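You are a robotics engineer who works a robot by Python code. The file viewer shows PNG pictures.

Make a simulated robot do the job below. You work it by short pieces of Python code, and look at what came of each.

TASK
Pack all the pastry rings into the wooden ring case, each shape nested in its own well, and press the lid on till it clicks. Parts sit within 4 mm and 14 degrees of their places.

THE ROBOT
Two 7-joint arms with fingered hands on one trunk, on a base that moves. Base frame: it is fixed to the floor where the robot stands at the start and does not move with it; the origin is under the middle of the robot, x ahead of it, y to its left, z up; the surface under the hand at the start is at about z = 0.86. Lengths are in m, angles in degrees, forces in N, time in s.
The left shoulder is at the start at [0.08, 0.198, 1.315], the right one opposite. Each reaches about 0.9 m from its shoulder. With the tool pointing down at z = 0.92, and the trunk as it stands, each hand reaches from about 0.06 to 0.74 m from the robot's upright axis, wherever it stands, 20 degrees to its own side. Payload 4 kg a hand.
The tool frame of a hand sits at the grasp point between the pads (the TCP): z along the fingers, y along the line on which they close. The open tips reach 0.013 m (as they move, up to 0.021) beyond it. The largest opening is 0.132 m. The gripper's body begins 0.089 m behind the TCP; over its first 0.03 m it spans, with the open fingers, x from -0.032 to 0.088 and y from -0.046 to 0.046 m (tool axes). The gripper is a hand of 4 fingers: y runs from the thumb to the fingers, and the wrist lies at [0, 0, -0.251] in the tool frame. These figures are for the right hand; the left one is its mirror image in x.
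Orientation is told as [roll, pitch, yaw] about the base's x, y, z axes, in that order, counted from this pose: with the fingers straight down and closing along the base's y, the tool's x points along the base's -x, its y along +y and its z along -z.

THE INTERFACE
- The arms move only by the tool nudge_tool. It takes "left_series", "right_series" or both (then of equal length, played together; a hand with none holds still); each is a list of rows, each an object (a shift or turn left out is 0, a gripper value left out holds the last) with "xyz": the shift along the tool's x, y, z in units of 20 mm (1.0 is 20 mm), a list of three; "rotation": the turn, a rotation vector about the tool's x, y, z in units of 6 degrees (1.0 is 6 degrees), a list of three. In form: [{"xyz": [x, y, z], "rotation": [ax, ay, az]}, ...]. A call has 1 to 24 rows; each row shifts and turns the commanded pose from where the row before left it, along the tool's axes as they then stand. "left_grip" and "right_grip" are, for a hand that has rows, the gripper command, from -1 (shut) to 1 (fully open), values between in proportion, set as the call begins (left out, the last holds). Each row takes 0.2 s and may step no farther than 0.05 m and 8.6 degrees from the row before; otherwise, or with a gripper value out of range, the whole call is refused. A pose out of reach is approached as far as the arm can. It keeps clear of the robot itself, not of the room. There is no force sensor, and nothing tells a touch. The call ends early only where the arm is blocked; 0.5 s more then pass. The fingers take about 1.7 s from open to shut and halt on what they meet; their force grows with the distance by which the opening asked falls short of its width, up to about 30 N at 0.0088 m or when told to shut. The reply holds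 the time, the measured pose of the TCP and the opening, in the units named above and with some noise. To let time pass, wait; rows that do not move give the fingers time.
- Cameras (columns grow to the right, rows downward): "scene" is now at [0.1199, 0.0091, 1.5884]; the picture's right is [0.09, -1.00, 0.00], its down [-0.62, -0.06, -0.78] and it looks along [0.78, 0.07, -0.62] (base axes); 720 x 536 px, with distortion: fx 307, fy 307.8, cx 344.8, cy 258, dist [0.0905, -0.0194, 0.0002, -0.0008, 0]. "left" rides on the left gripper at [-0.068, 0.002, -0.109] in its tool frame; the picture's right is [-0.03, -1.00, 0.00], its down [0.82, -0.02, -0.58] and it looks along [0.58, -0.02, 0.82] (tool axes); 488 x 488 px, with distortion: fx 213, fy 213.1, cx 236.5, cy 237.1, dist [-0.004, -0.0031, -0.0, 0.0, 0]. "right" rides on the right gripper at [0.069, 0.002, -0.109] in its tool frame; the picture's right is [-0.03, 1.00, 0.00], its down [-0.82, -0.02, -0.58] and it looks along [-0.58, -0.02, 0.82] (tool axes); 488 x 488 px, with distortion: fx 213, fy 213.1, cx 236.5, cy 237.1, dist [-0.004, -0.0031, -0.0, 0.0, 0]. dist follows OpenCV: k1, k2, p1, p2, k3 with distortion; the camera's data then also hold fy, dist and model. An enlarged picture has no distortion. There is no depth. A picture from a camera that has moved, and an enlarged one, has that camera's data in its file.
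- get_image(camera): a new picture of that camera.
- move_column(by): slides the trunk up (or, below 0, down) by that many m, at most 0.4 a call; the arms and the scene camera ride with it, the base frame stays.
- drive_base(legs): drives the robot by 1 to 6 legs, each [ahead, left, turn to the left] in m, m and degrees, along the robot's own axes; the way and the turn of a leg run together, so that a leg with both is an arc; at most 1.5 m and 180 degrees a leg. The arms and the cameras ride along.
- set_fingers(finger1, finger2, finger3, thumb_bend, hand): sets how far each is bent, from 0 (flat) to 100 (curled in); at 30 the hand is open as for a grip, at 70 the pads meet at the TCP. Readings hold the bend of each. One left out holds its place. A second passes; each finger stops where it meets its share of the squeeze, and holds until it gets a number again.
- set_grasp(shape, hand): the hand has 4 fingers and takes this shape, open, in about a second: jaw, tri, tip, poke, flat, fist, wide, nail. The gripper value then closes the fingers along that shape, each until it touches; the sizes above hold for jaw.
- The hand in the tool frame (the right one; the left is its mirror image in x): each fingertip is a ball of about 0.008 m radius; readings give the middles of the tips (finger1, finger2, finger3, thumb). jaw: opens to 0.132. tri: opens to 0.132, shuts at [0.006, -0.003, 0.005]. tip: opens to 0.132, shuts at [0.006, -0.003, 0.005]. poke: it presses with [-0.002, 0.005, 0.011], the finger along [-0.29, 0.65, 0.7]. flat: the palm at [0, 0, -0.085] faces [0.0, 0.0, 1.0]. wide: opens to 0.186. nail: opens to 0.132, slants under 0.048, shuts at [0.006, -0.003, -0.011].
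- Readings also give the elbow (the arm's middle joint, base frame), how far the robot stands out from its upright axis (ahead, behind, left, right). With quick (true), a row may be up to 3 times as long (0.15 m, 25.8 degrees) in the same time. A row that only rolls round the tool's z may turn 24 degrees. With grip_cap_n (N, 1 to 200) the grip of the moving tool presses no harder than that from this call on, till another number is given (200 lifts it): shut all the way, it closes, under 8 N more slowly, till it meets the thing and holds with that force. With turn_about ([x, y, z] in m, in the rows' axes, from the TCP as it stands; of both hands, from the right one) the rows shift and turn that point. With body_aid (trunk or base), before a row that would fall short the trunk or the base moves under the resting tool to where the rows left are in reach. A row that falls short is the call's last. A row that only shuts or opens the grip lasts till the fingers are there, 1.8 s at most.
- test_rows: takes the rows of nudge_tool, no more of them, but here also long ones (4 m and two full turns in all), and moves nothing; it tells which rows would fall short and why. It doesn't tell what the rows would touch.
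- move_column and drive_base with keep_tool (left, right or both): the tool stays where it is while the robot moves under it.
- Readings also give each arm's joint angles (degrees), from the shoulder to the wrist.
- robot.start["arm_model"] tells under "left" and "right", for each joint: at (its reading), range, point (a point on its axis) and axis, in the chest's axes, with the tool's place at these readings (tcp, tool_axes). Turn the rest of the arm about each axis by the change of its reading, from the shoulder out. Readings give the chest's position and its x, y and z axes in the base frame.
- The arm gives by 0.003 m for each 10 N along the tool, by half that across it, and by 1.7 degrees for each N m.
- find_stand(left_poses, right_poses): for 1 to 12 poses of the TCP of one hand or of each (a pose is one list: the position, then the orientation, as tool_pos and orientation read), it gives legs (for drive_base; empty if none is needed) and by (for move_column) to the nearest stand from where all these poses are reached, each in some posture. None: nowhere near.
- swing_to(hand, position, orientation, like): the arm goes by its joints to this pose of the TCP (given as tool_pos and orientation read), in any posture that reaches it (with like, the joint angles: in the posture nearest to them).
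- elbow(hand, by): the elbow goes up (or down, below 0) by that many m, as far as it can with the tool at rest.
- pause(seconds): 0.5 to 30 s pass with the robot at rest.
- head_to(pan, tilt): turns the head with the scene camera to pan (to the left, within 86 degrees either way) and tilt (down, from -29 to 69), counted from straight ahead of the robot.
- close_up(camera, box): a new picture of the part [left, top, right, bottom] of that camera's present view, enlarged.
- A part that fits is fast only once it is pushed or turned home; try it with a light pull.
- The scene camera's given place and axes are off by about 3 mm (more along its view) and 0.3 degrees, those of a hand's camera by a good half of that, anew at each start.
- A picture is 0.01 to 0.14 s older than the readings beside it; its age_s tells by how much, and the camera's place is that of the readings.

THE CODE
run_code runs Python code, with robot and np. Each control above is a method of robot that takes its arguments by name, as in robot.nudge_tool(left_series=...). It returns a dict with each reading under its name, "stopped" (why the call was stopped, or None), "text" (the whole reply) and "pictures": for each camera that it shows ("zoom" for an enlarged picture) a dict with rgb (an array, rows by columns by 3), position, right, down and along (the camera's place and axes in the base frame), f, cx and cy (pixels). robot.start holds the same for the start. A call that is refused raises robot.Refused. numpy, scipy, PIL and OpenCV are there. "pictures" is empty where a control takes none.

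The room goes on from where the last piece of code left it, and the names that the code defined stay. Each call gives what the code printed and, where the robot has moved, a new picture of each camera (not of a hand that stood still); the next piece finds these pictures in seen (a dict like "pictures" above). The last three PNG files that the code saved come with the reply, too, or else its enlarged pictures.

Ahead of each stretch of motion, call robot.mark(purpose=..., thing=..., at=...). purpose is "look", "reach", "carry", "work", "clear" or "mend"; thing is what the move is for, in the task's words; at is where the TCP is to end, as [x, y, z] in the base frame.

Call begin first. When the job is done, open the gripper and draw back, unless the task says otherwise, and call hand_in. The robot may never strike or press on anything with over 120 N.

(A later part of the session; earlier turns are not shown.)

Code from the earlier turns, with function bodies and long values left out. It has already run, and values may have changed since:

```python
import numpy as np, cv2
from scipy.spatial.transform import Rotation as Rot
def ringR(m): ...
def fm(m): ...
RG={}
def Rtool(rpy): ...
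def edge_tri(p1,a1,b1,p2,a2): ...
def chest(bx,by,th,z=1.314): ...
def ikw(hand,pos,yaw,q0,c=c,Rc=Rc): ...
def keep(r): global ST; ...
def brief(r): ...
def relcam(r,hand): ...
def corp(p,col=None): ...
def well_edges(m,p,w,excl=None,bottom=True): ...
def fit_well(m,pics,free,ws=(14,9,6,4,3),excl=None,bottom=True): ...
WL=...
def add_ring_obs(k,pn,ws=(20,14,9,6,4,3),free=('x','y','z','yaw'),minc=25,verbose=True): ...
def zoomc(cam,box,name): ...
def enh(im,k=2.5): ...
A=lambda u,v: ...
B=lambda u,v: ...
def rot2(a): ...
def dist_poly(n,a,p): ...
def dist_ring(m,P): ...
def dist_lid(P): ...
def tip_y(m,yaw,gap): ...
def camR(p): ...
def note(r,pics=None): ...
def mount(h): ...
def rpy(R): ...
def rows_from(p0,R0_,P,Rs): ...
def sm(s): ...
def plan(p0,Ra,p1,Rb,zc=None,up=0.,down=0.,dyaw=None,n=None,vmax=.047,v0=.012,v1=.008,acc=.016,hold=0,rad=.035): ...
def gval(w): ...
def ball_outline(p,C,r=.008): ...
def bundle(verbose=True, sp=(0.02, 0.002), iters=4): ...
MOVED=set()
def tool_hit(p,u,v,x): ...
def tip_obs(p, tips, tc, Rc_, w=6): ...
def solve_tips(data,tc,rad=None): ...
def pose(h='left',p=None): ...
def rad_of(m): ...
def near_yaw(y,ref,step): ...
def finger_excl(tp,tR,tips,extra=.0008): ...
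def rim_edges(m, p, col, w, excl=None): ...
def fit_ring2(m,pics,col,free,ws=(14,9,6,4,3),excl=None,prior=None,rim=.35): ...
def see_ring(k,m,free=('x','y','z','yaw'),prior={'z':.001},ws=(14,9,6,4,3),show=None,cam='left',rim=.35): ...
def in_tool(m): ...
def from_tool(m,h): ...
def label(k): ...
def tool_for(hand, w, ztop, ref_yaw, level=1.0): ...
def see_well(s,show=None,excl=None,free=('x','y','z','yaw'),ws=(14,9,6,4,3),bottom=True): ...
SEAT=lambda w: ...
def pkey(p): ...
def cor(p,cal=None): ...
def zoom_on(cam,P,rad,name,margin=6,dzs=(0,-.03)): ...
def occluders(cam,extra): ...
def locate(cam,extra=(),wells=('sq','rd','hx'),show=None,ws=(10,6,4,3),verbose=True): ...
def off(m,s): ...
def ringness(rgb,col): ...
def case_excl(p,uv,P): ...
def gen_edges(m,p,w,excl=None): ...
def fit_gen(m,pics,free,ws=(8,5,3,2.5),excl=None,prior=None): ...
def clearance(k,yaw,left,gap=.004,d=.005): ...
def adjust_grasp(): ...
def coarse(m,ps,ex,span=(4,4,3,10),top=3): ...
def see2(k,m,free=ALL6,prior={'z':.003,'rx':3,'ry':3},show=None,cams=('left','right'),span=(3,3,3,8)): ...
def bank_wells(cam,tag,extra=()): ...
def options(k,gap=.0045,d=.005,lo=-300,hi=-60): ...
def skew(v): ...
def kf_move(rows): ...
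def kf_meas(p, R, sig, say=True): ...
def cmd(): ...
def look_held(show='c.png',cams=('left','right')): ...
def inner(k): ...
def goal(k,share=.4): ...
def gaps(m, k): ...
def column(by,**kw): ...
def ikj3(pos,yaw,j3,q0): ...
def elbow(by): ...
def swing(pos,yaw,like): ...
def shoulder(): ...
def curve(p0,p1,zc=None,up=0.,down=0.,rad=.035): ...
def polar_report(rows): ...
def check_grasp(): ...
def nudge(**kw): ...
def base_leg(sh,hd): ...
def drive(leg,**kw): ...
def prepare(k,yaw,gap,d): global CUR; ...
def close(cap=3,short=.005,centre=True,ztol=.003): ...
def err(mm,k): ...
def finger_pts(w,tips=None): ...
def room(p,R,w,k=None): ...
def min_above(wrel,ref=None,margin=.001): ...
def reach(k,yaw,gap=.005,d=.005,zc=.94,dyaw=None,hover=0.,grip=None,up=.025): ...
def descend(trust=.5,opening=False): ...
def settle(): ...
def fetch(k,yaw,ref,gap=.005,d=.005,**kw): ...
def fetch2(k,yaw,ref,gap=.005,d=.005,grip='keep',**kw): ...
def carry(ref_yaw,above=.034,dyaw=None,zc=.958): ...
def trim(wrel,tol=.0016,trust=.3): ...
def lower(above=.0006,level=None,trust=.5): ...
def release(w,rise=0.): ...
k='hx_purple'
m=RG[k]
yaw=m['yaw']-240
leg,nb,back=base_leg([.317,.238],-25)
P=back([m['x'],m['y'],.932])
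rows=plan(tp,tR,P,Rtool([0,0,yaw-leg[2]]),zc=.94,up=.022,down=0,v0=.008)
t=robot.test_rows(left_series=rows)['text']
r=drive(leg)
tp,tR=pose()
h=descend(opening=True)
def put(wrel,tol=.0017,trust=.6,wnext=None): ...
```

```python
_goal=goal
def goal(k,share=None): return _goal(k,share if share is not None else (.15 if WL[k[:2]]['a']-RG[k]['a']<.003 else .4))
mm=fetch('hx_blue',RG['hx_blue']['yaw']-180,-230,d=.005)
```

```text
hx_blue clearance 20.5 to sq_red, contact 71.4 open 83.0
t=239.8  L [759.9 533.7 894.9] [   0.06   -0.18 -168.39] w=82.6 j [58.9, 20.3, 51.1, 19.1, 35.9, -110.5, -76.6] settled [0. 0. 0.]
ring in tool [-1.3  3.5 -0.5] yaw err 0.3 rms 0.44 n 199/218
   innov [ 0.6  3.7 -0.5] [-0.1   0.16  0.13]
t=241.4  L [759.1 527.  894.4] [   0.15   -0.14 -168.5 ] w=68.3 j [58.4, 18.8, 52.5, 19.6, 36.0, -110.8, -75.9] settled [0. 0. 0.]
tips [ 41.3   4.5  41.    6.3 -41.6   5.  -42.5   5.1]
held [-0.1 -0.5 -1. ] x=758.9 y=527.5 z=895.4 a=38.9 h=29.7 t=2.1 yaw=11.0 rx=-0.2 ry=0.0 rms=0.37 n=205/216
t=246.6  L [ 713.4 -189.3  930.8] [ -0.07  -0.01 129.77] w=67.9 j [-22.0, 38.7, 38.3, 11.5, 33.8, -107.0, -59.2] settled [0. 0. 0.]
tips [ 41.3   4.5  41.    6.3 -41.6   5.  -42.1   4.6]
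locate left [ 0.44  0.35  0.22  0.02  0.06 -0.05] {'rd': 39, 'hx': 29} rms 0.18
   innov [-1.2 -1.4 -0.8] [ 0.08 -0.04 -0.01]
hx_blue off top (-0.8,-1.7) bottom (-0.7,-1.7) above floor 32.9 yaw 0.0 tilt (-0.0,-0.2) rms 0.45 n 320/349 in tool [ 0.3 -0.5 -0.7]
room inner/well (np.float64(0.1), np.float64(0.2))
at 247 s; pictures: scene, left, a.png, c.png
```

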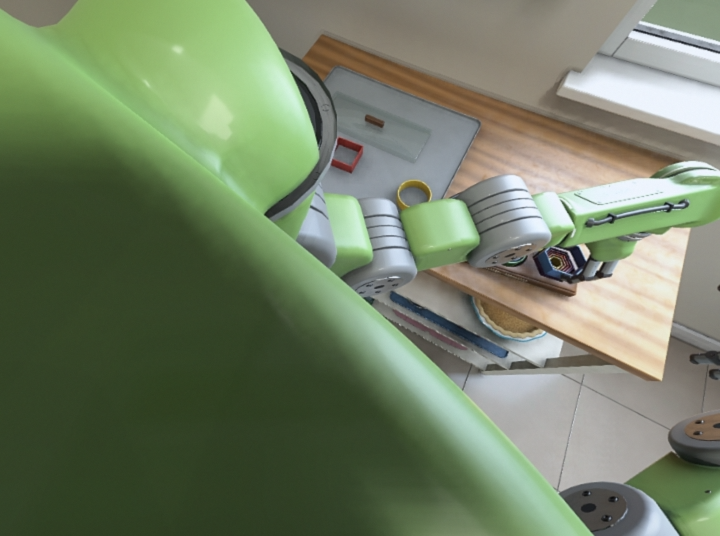

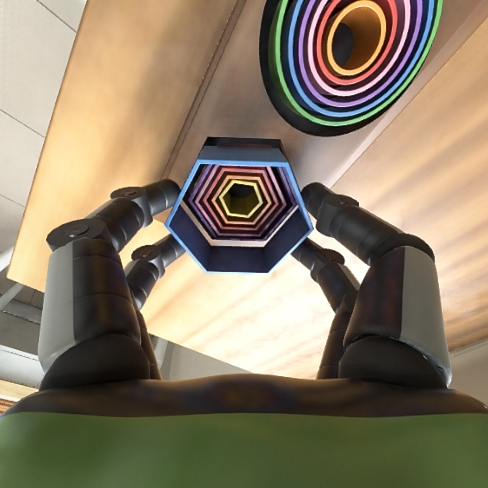

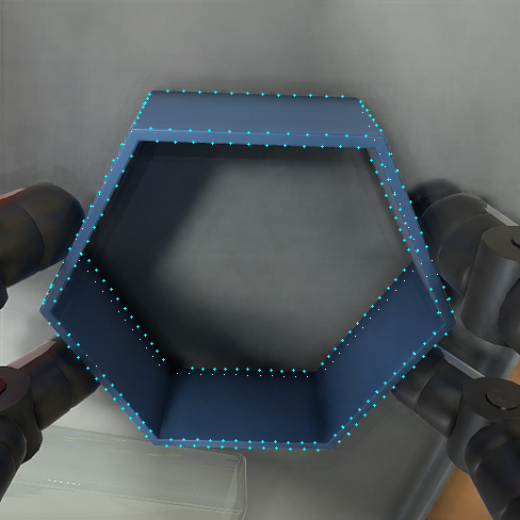

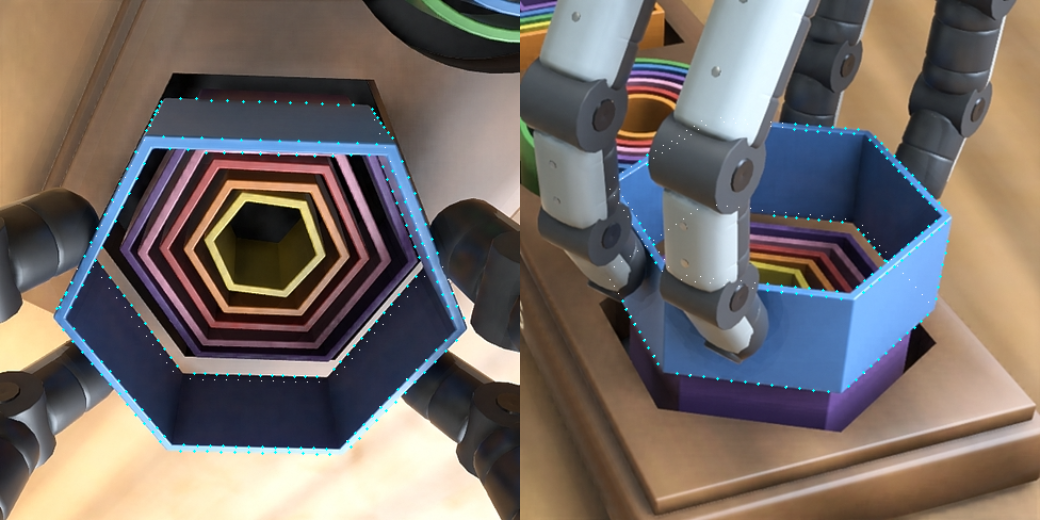

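```python
def lineup(gain=.6,dz=0.,goal_=None):
    k=CUR['k'];w=goal_ or goal(k);m=CUR['m'];b=np.array([m['x'],m['y'],m['z']])-ringR(m)[:,2]*m['h']*.5;st=360/m['n'] if m['n'] else 360
    d=np.array([(w['x']-b[0])*gain,(w['y']-b[1])*gain,dz]);dy=((w['yaw']-m['yaw']+st/2)%st-st/2)*.8 if m['n'] else 0;cp,cR=cmd()
    nudge(left_series=rows_from(cp,cR,[cp+d],[Rot.from_euler('z',dy,degrees=True).as_matrix()@cR]));mm=look_held();print('asked',d*1000,'room inner/well',gaps(mm,k));return mm
mm=lineup(.6,-.0007)
```

```text
t=247.3  L [ 716.2 -187.8  931.6] [ -0.27  -0.02 129.83] w=67.9 j [-21.8, 38.0, 38.4, 13.2, 34.5, -108.5, -58.6] settled [0. 0. 0.]
locate left [-0.55 -1.43 -0.08  0.   -0.08 -0.09] {'rd': 39, 'hx': 25} rms 0.18
   innov [-0.1  0.1  0.5] [ 0.08 -0.1   0.16]
hx_blue off top (0.0,0.1) bottom (0.2,0.1) above floor 32.9 yaw 0.0 tilt (-0.0,-0.3) rms 0.46 n 327/349 in tool [ 0.3 -0.5 -0.6]
asked [ 0.5381  1.0471 -0.7   ] room inner/well (np.float64(1.6), np.float64(1.9))
at 247 s; pictures: scene, c.png
```

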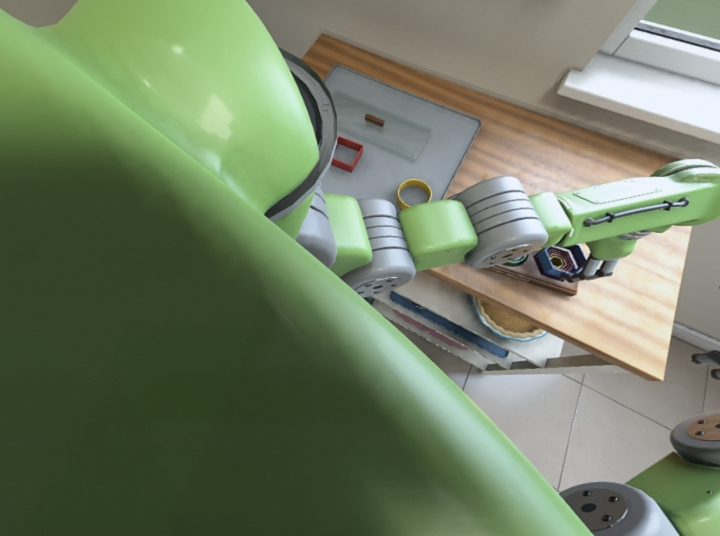

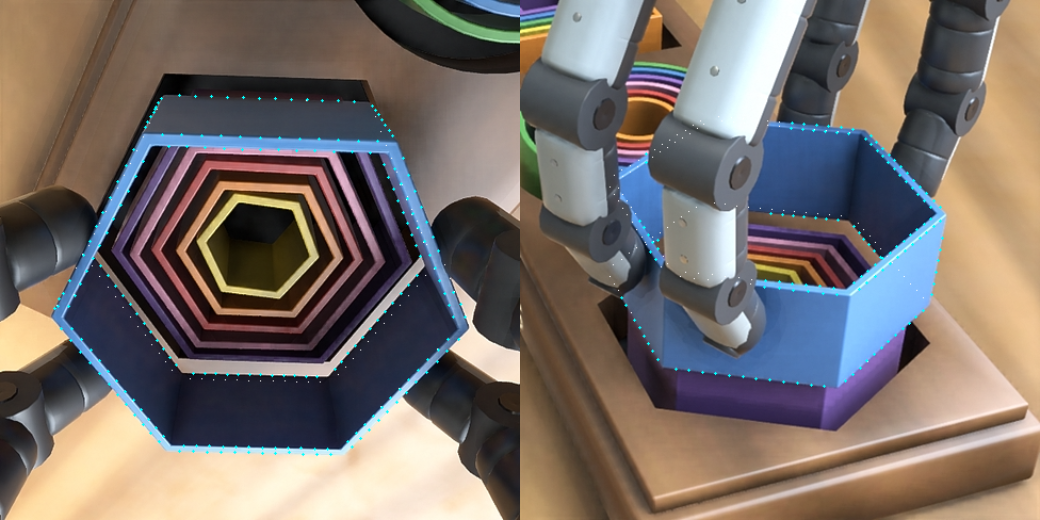

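```python
def sink(ab):
    k=CUR['k'];m=CUR['m'];dz=m['z']-SEAT(WL[k[:2]])-ab;cp,cR=cmd();fz=np.array([.06,.18,.35,.55,.75,.91,1])
    r=nudge(left_series=rows_from(cp,cR,[cp-[0,0,dz*f] for f in fz],[cR]*len(fz)));mm=look_held();print('room inner/well',gaps(mm,k));return mm
def put_in(wrel,wnext=None):
    k=CUR['k'];ab=min_above(wnext or wrel);CUR['ab']=ab;h0=CUR['hand'][0].copy();mm=sink(ab);hi=mm['z']-SEAT(WL[k[:2]])-ab
    if mm['cnt']>.6*mm['of'] and err(mm,k)<.0022 and -.0025<hi<.002 and np.hypot(mm['rx'],mm['ry'])<2 and abs(CUR['hand'][0][2]-h0[2])<.0015: return release(wrel,rise=-hi if hi<-.001 else 0)
    print('NOT RELEASED',err(mm,k),hi)
mm=put_in(.081,.089);options('sq_red',gap=.005,d=.005)
```

```text
release 5.2 mm above the floor; room to other rings 24.6
t=249.4  L [ 715.2 -188.   904.7] [ -0.25   0.02 129.69] w=67.9 j [-21.8, 39.8, 30.5, 16.9, 33.0, -105.2, -60.3] settled [0. 0. 0.]
locate left [ 0.27 -0.81  0.98  0.    0.01 -0.21] {'rd': 35, 'hx': 14} rms 0.14
   innov [ 0.4 -0.3  0.6] [ 0.04 -0.09  0.15]
hx_blue off top (0.5,-0.2) bottom (0.7,-0.3) above floor 5.5 yaw 0.0 tilt (-0.1,-0.4) rms 0.47 n 231/249 in tool [ 0.3 -0.5 -0.6]
room inner/well (np.float64(2.0), np.float64(1.4))
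t=250.5  L [ 715.2 -187.9  904.5] [ -0.25  -0.01 129.7 ] w=81.4 j [-21.8, 39.8, 30.4, 16.9, 33.0, -105.2, -60.3] settled [0. 0. 0.]
PLACED hx_blue off top (0.9,-0.2) bottom (0.9,-0.2) above floor 0.4 yaw 0.4 tilt (-0.1,0.0) rms 0.47 n 248/259
sq_red 39 -265 flat 15 | -220 corner 18 | -175 flat 47 | -130 corner 15 | -85 flat 15
at 251 s; pictures: scene, left, c.png, d.png
```

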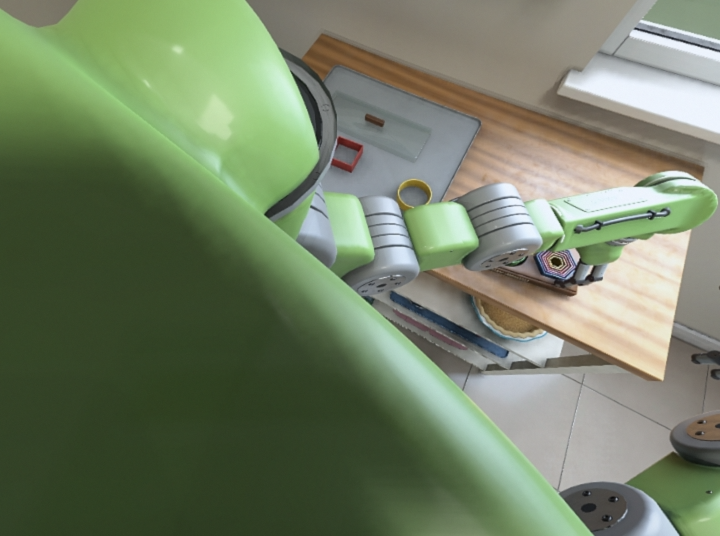

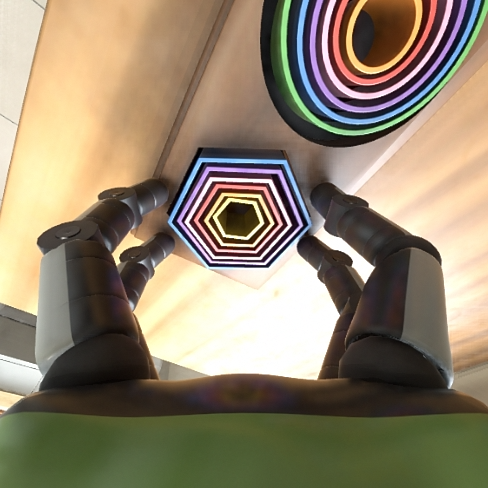

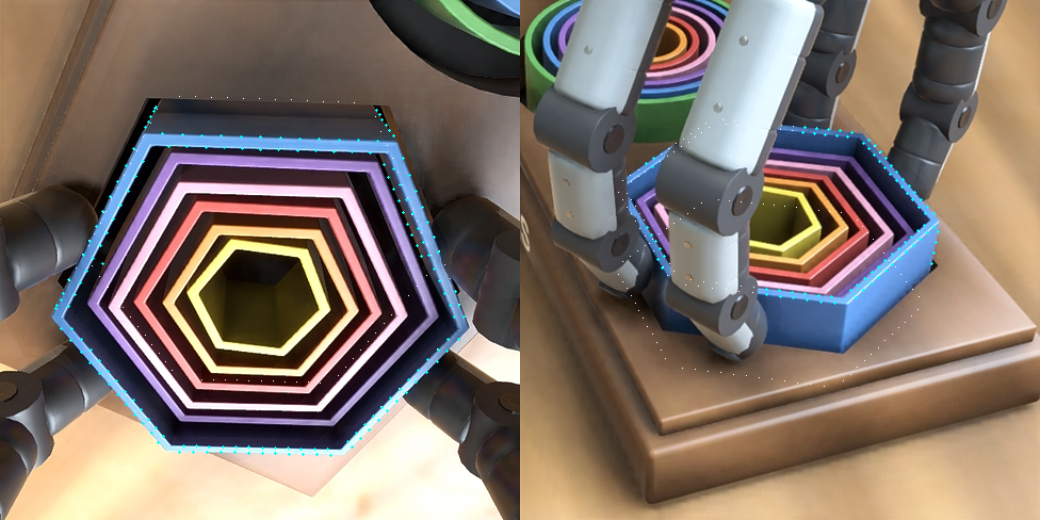

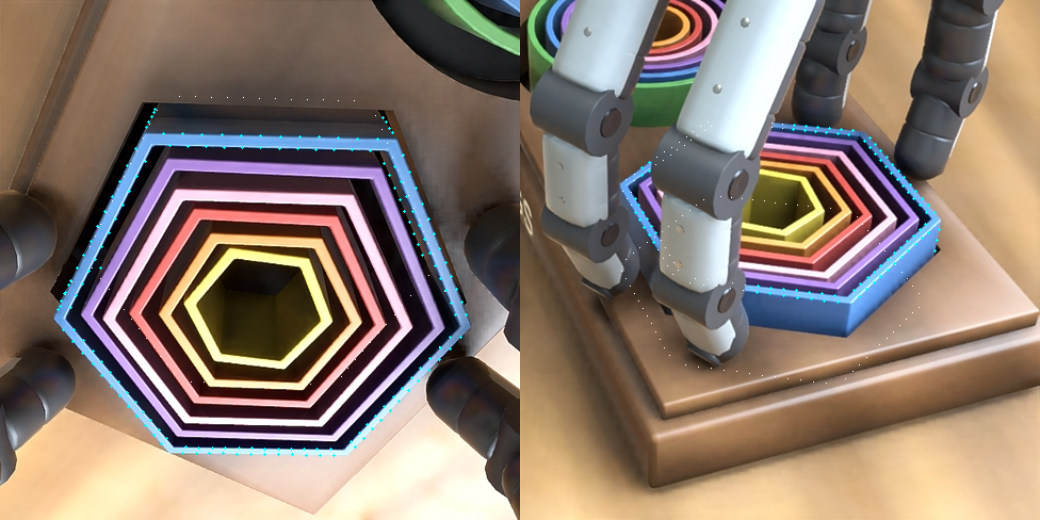

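```python
def close(cap=3,short=.005,centre=True,ztol=.003):
    k=CUR['k'];h=in_tool(CUR['m'])[0];d=h-[0,0,.005-CUR['d']];d[2]=d[2]*.6 if abs(d[2])>ztol else 0;d[:2]=d[:2]*.5 if np.linalg.norm(d[:2])>.0022 else 0
    rows=([{'xyz':(d/.02).round(4).tolist()}] if centre and np.abs(d).max()>0 else [])+[{'xyz':[0,0,0]}]
    r=nudge(left_series=rows,left_grip=gval(max(0,CUR['wc']-short)),grip_cap_n=cap);print('tips',(np.array(r['left_fingertips'])[:,1:]*1000).ravel())
    mm=see2(k,dict(CUR['m'],rx=0,ry=0),cams=('left',),prior={'z':.001,'rx':1,'ry':1},show='a.png');CUR['m']=mm;CUR['hand']=in_tool(mm);MOVED.add(k)
    print('held',(CUR['hand'][0]*1000).round(1),fm(mm))
    return mm['cnt']>.55*mm['of'] and np.abs(CUR['hand'][0][:2]).max()<.004
mm=fetch('sq_red',RG['sq_red']['yaw']-180,-260,gap=.007,d=.005)
```

```text
sq_red clearance 47.3 to lid, contact 77.6 open 91.6
t=255.0  L [755.9 405.6 893.6] [   0.08    0.16 -175.41] w=88.9 j [46.1, -0.8, 63.3, 34.4, 40.7, -119.4, -66.0] settled [0. 0. 0.]
ring in tool [-1.4 -1.6 -1.2] yaw err 0.1 rms 0.39 n 209/228
   innov [ 1.5 -1.5 -1.2] [-0.06 -0.17  0.04]
t=256.1  L [756.  405.6 893.5] [   0.08    0.14 -175.41] w=77.8 j [46.1, -0.8, 63.2, 34.4, 40.7, -119.4, -66.0] settled [0. 0. 0.]
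tips [ 45.2   4.6  44.9   5.2 -45.8   6.9 -47.1   5.7]
held [-1.3 -0.3 -1.3] x=754.7 y=405.8 z=894.8 a=38.9 h=29.7 t=2.1 yaw=5.3 rx=0.2 ry=-0.1 rms=0.35 n=210/228
t=260.2  L [684.1  13.3 932.2] [ 0.03 -0.06 98.92] w=76.1 j [-6.3, -13.4, 73.4, 43.8, 47.2, -130.2, -92.6] settled [0. 0. 0.]
tips [ 45.    6.2  44.3   6.1 -45.8   6.9 -46.1   5.8]
locate left [-0.74  0.02  0.95  0.    0.07 -0.08] {'sq': 37, 'rd': 17, 'hx': 27} rms 0.18
   innov [1.6 0.1 0.2] [0.06 0.02 0.13]
sq_red off top (2.4,-0.0) bottom (2.4,0.0) above floor 34.2 yaw 0.2 tilt (0.1,0.1) rms 0.42 n 376/398 in tool [-1.1 -0.9 -1.3]
room inner/well (np.float64(1.1), np.float64(-0.4))
at 260 s; pictures: scene, left, a.png, c.png
```

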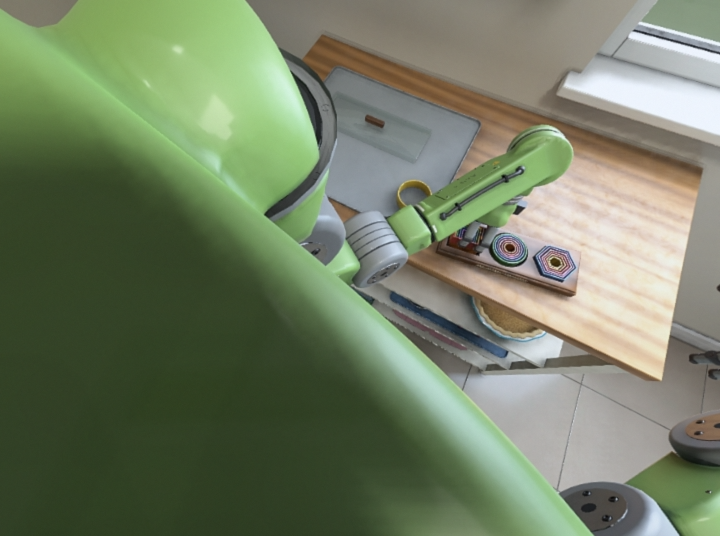

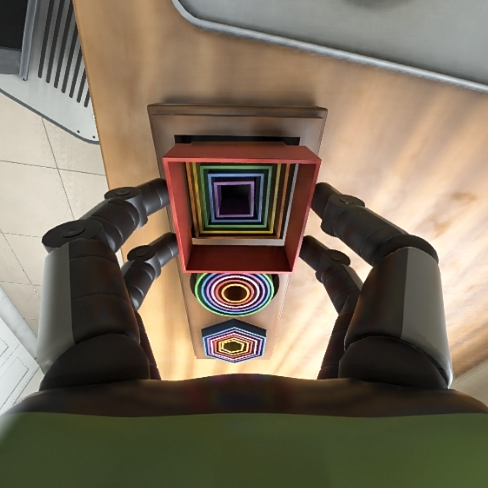

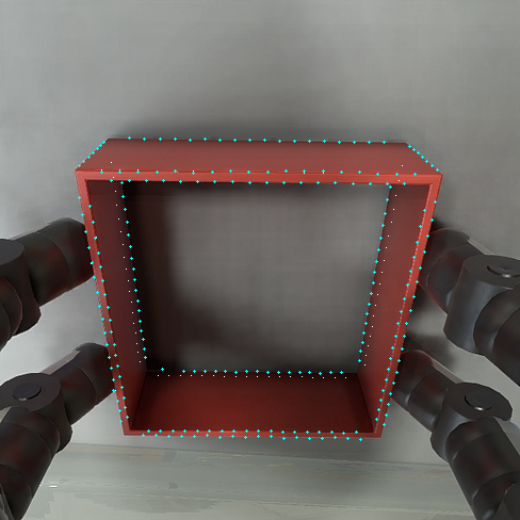

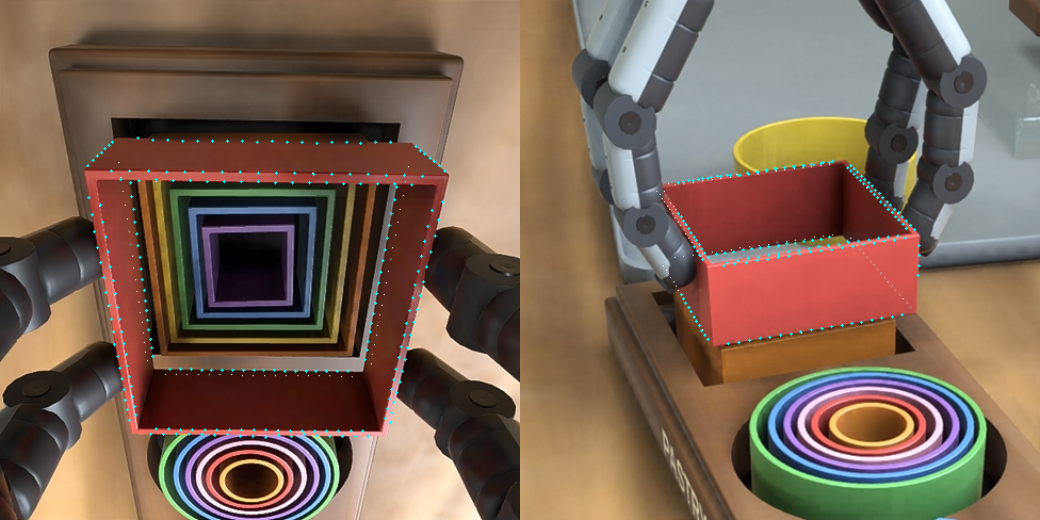

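```python
zoomc('left',[135,60,345,270],'l8_end');zoomc('left',[175,290,295,410],'l8_far');zoomc('right',[155,195,285,325],'r8_case');zoomc('scene',[425,195,595,320],'s8_case')
mm=lineup(.75,-.0012)
```

```text
t=260.7  L [683.5  13.3 931.7] [-0.12 -0.01 99.03] w=76.1 j [-6.5, -13.9, 73.5, 44.1, 47.1, -130.1, -92.5] settled [0. 0. 0.]
locate left [-1.37 -0.21  0.84  0.01 -0.08  0.  ] {'sq': 34, 'rd': 19, 'hx': 27} rms 0.16
   innov [0.9 0.2 0.7] [ 0.02 -0.06  0.07]
sq_red off top (0.8,0.0) bottom (0.8,0.1) above floor 33.7 yaw 0.1 tilt (0.1,-0.0) rms 0.42 n 353/399 in tool [-1.1 -0.9 -1.4]
asked [-1.6667 -0.0173 -1.2   ] room inner/well (np.float64(2.1), np.float64(1.1))
at 261 s; pictures: scene, c.png
```

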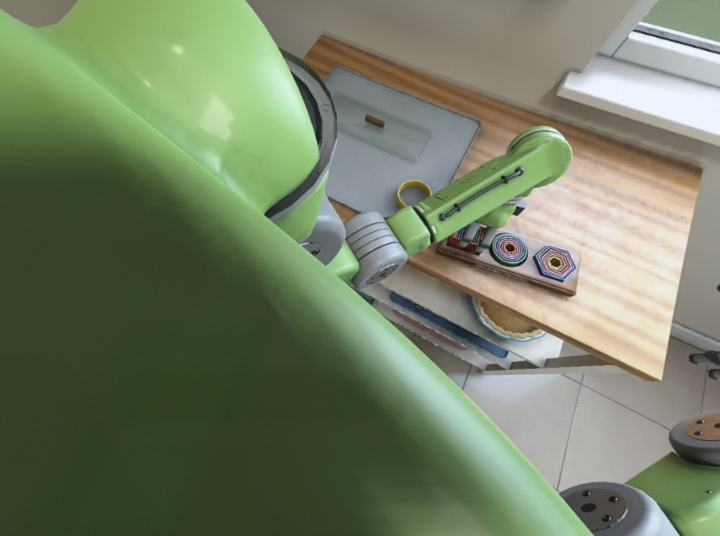

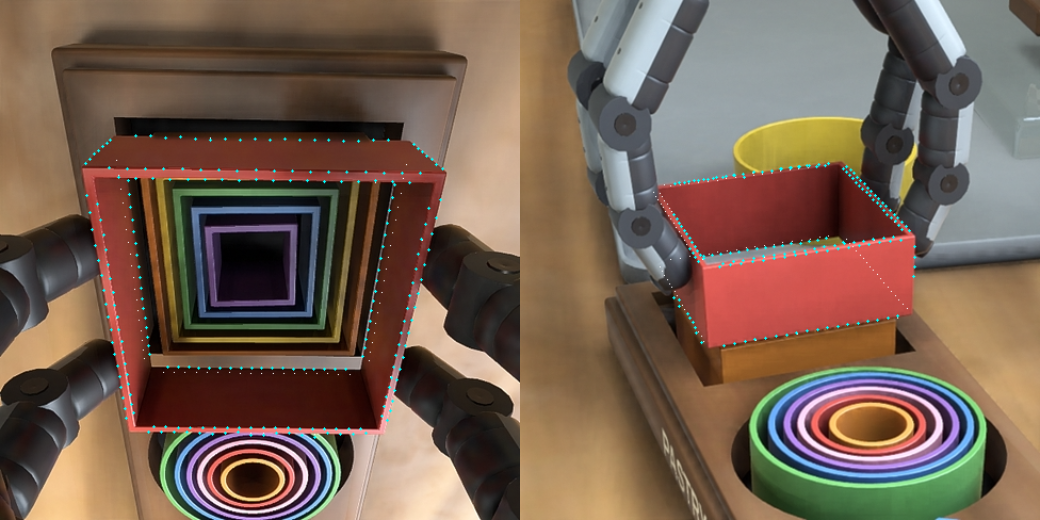

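```python
def sink(ab,side=(0,0)):
    k=CUR['k'];m=CUR['m'];dz=m['z']-SEAT(WL[k[:2]])-ab;cp,cR=cmd();fz=np.array([.06,.18,.35,.55,.75,.91,1])
    r=nudge(left_series=rows_from(cp,cR,[cp+[side[0],side[1],-dz*f] for f in fz],[cR]*len(fz)));mm=look_held();print('room inner/well',gaps(mm,k));return mm
def put_in(wrel,wnext=None,side=(0,0)):
    k=CUR['k'];ab=min_above(wnext or wrel);CUR['ab']=ab;h0=CUR['hand'][0].copy();mm=sink(ab,side);hi=mm['z']-SEAT(WL[k[:2]])-ab
    if mm['cnt']>.6*mm['of'] and err(mm,k)<.0022 and -.0025<hi<.002 and np.hypot(mm['rx'],mm['ry'])<2 and abs(CUR['hand'][0][2]-h0[2])<.0015: return release(wrel,rise=-hi if hi<-.001 else 0)
    print('NOT RELEASED',err(mm,k),hi)
mm=put_in(.088,.095,side=(-.0005,0))
```

```text
release 6.0 mm above the floor; room to other rings 46.3
t=262.4  L [679.6  13.7 904.5] [ 0.04  0.01 98.94] w=76.1 j [-6.5, -13.7, 69.3, 45.1, 44.1, -125.3, -95.5] settled [0. 0. 0.]
locate left [-0.23 -0.34  1.4   0.02  0.07 -0.04] {'sq': 0, 'rd': 39, 'hx': 25} rms 0.17
   innov [-1.4  0.6  0.5] [0.01 0.   0.09]
sq_red off top (-1.6,0.5) bottom (-1.6,0.5) above floor 6.0 yaw 0.2 tilt (0.0,0.1) rms 0.43 n 268/281 in tool [-1.1 -0.9 -1.4]
room inner/well (np.float64(-0.2), np.float64(0.4))
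t=263.7  L [679.7  13.7 904.9] [-0.    0.03 98.94] w=87.4 j [-6.5, -13.7, 69.3, 45.1, 44.1, -125.3, -95.5] settled [0. 0. 0.]
PLACED sq_red off top (-1.5,-0.8) bottom (-1.5,-0.7) above floor 0.1 yaw 0.0 tilt (0.1,0.1) rms 0.35 n 285/296
at 264 s; pictures: scene, left, c.png, d.png
```

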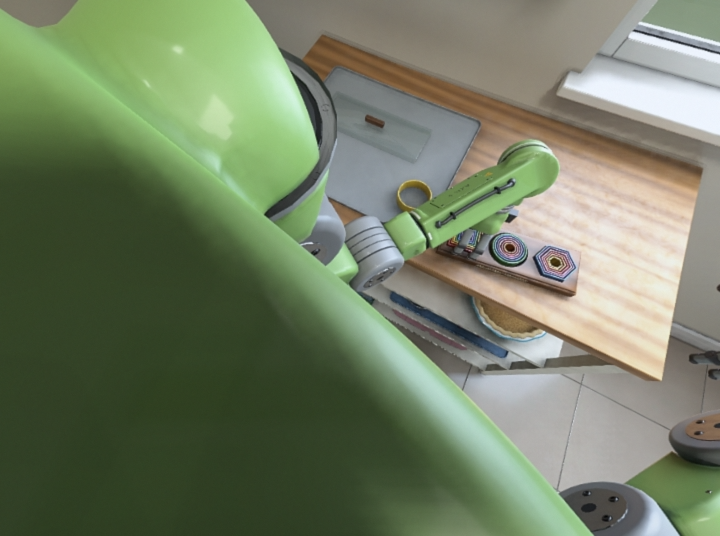

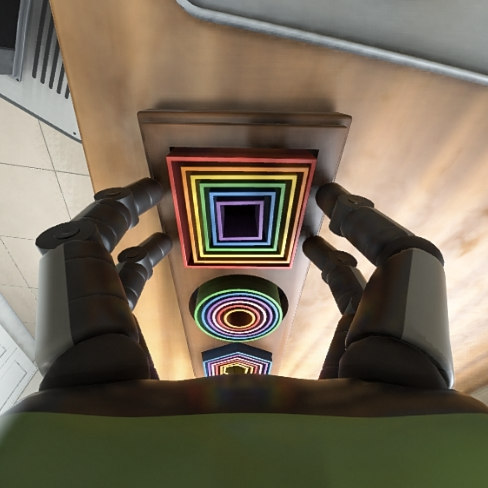

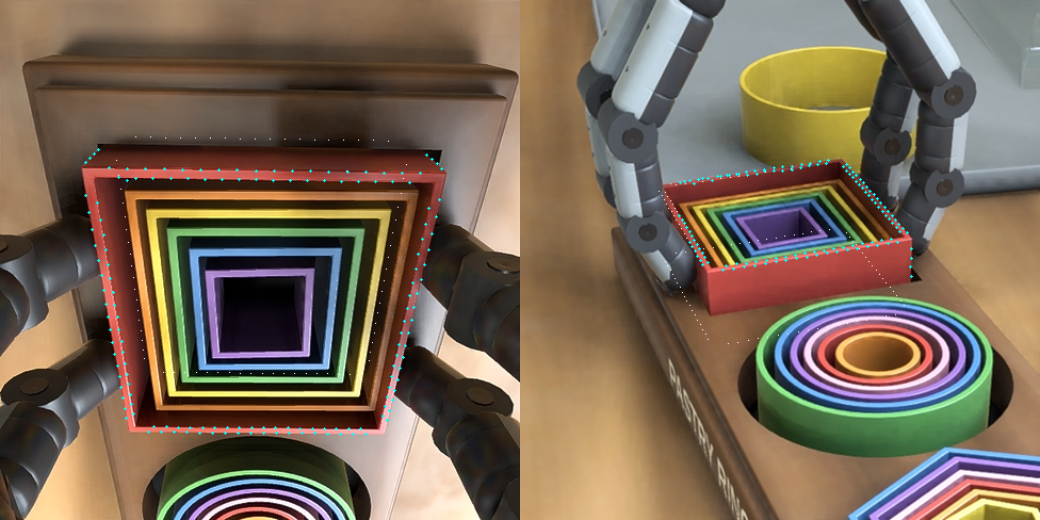

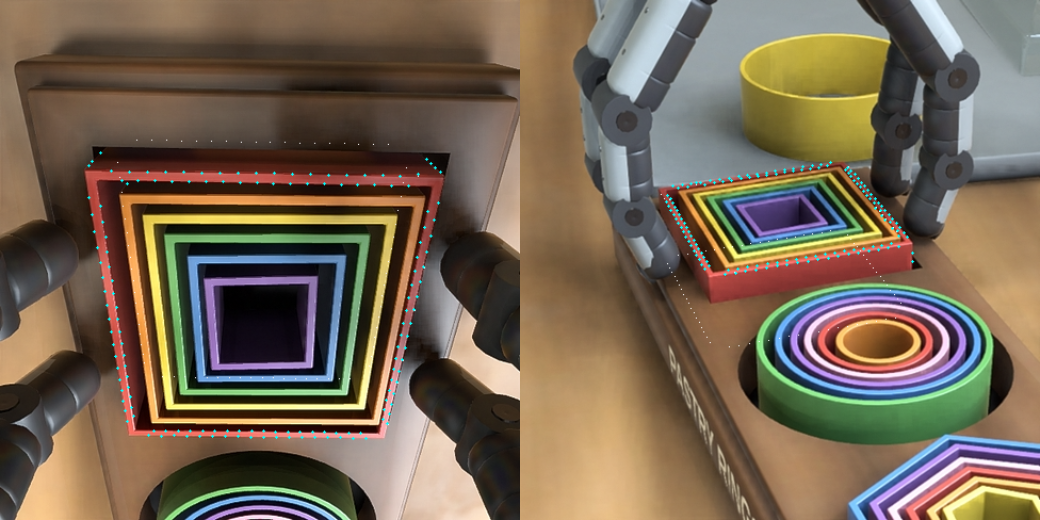

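```python
mm=fetch('rd_yellow',-250,-260,gap=.0065,d=.005)
```

```text
rd_yellow clearance 54.1 to lid, contact 81.2 open 95.0
t=265.7  L [728.  177.9 895.8] [  0.13  -0.22 109.85] w=92.6 j [16.9, -15.9, 68.2, 48.2, 43.9, -125.3, -108.0] settled [0. 0. 0.]
ring in tool [0.1 0.8 0.3] yaw err -0.1 rms 0.33 n 219/225
   innov [0.7 0.4 0.3] [ 0.16  0.2  -0.15]
t=267.1  L [727.7 178.  895.8] [  0.1   -0.23 109.85] w=79.0 j [16.9, -16.0, 68.2, 48.3, 43.8, -125.3, -108.0] settled [0. 0. 0.]
tips [ 46.7   5.1  45.6   5.  -47.5   5.6 -48.1   4.7]
held [ 0.2 -0.7 -0. ] x=728.4 y=178.0 z=895.8 a=43.9 h=29.7 t=2.1 yaw=0.0 rx=0.1 ry=0.3 rms=0.31 n=211/225
t=269.5  L [697.2 -85.  933.7] [  0.04  -0.09 100.1 ] w=78.3 j [-15.3, 7.6, 61.5, 30.9, 43.5, -124.5, -86.2] settled [0. 0. 0.]
tips [ 46.7   5.1  45.6   5.  -47.5   5.6 -48.1   4.7]
locate left [-0.6   0.19  1.04 -0.02 -0.02 -0.02] {'sq': 0, 'rd': 34, 'hx': 2} rms 0.14
   innov [-0.9 -0.3  0.5] [0.06 0.08 0.11]
rd_yellow off top (-0.9,-0.2) bottom (-1.0,-0.1) above floor 34.5 yaw 0.0 tilt (0.1,0.2) rms 0.43 n 373/396 in tool [ 0.2 -0.8 -0.1]
room inner/well (np.float64(1.9), np.float64(1.0))
at 270 s; pictures: scene, left, a.png, c.png
```

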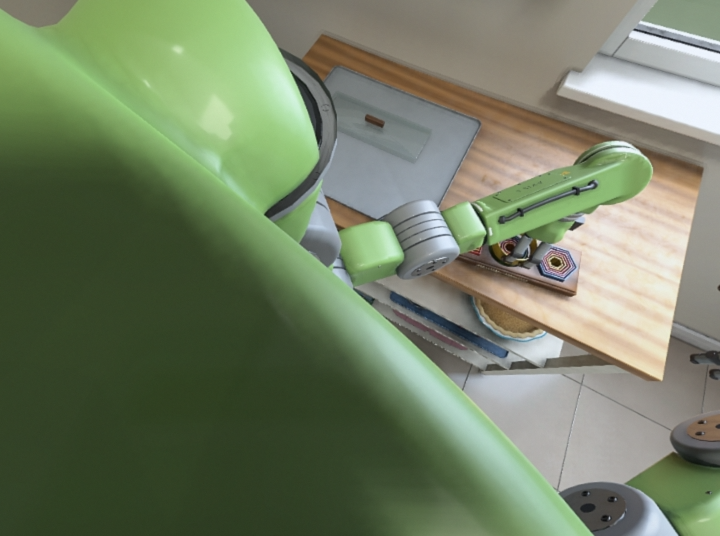

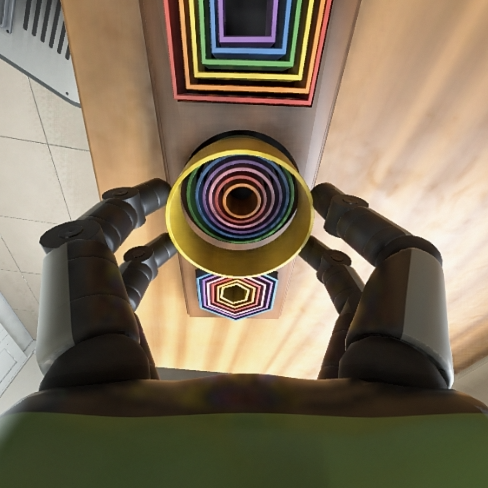

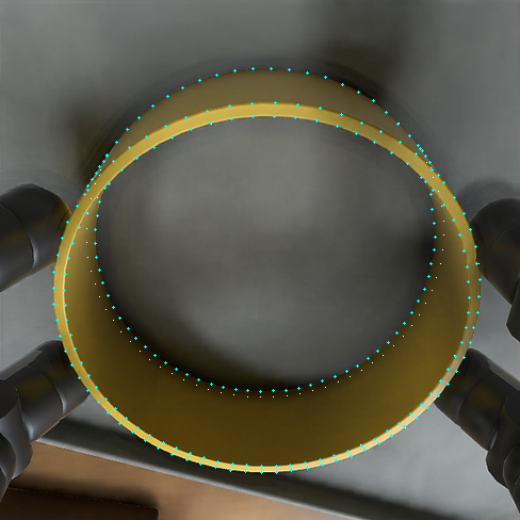

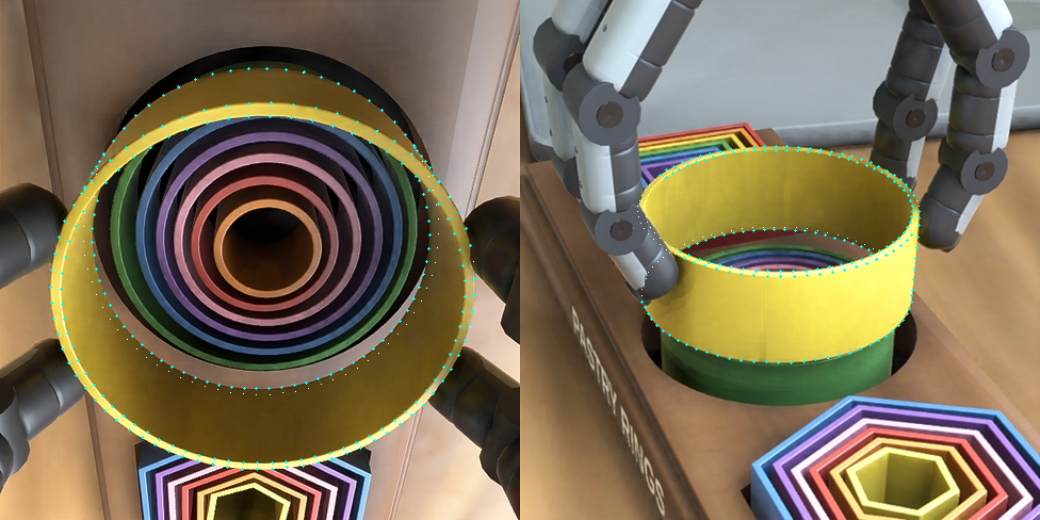

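```python
mm=put_in(.091,side=(.0007,0))
```

```text
release 4.8 mm above the floor; room to other rings 36.0
t=271.2  L [698.5 -86.4 904.1] [ -0.05  -0.11 100.09] w=78.1 j [-15.2, 8.6, 56.4, 31.6, 40.3, -119.0, -89.5] settled [0. 0. 0.]
locate left [-0.24 -0.56  0.88  0.03 -0.01 -0.07] {'sq': 0, 'rd': 18, 'hx': 19} rms 0.17
   innov [ 0.2 -0.8  0.1] [0.13 0.02 0.14]
rd_yellow off top (0.4,-0.8) bottom (0.4,-0.7) above floor 4.6 yaw 0.0 tilt (0.0,0.1) rms 0.52 n 273/283 in tool [ 0.2 -0.7 -0.1]
room inner/well (np.float64(1.4), np.float64(1.2))
t=272.5  L [698.4 -86.  902.1] [  0.06  -0.09 100.09] w=91.4 j [-15.2, 8.5, 56.3, 31.6, 40.3, -118.9, -89.5] settled [0. 0. 0.]
PLACED rd_yellow off top (-1.0,-1.5) bottom (-1.0,-1.4) above floor 0.2 yaw 0.0 tilt (0.1,0.0) rms 0.39 n 288/291
at 273 s; pictures: scene, left, c.png, d.png
```

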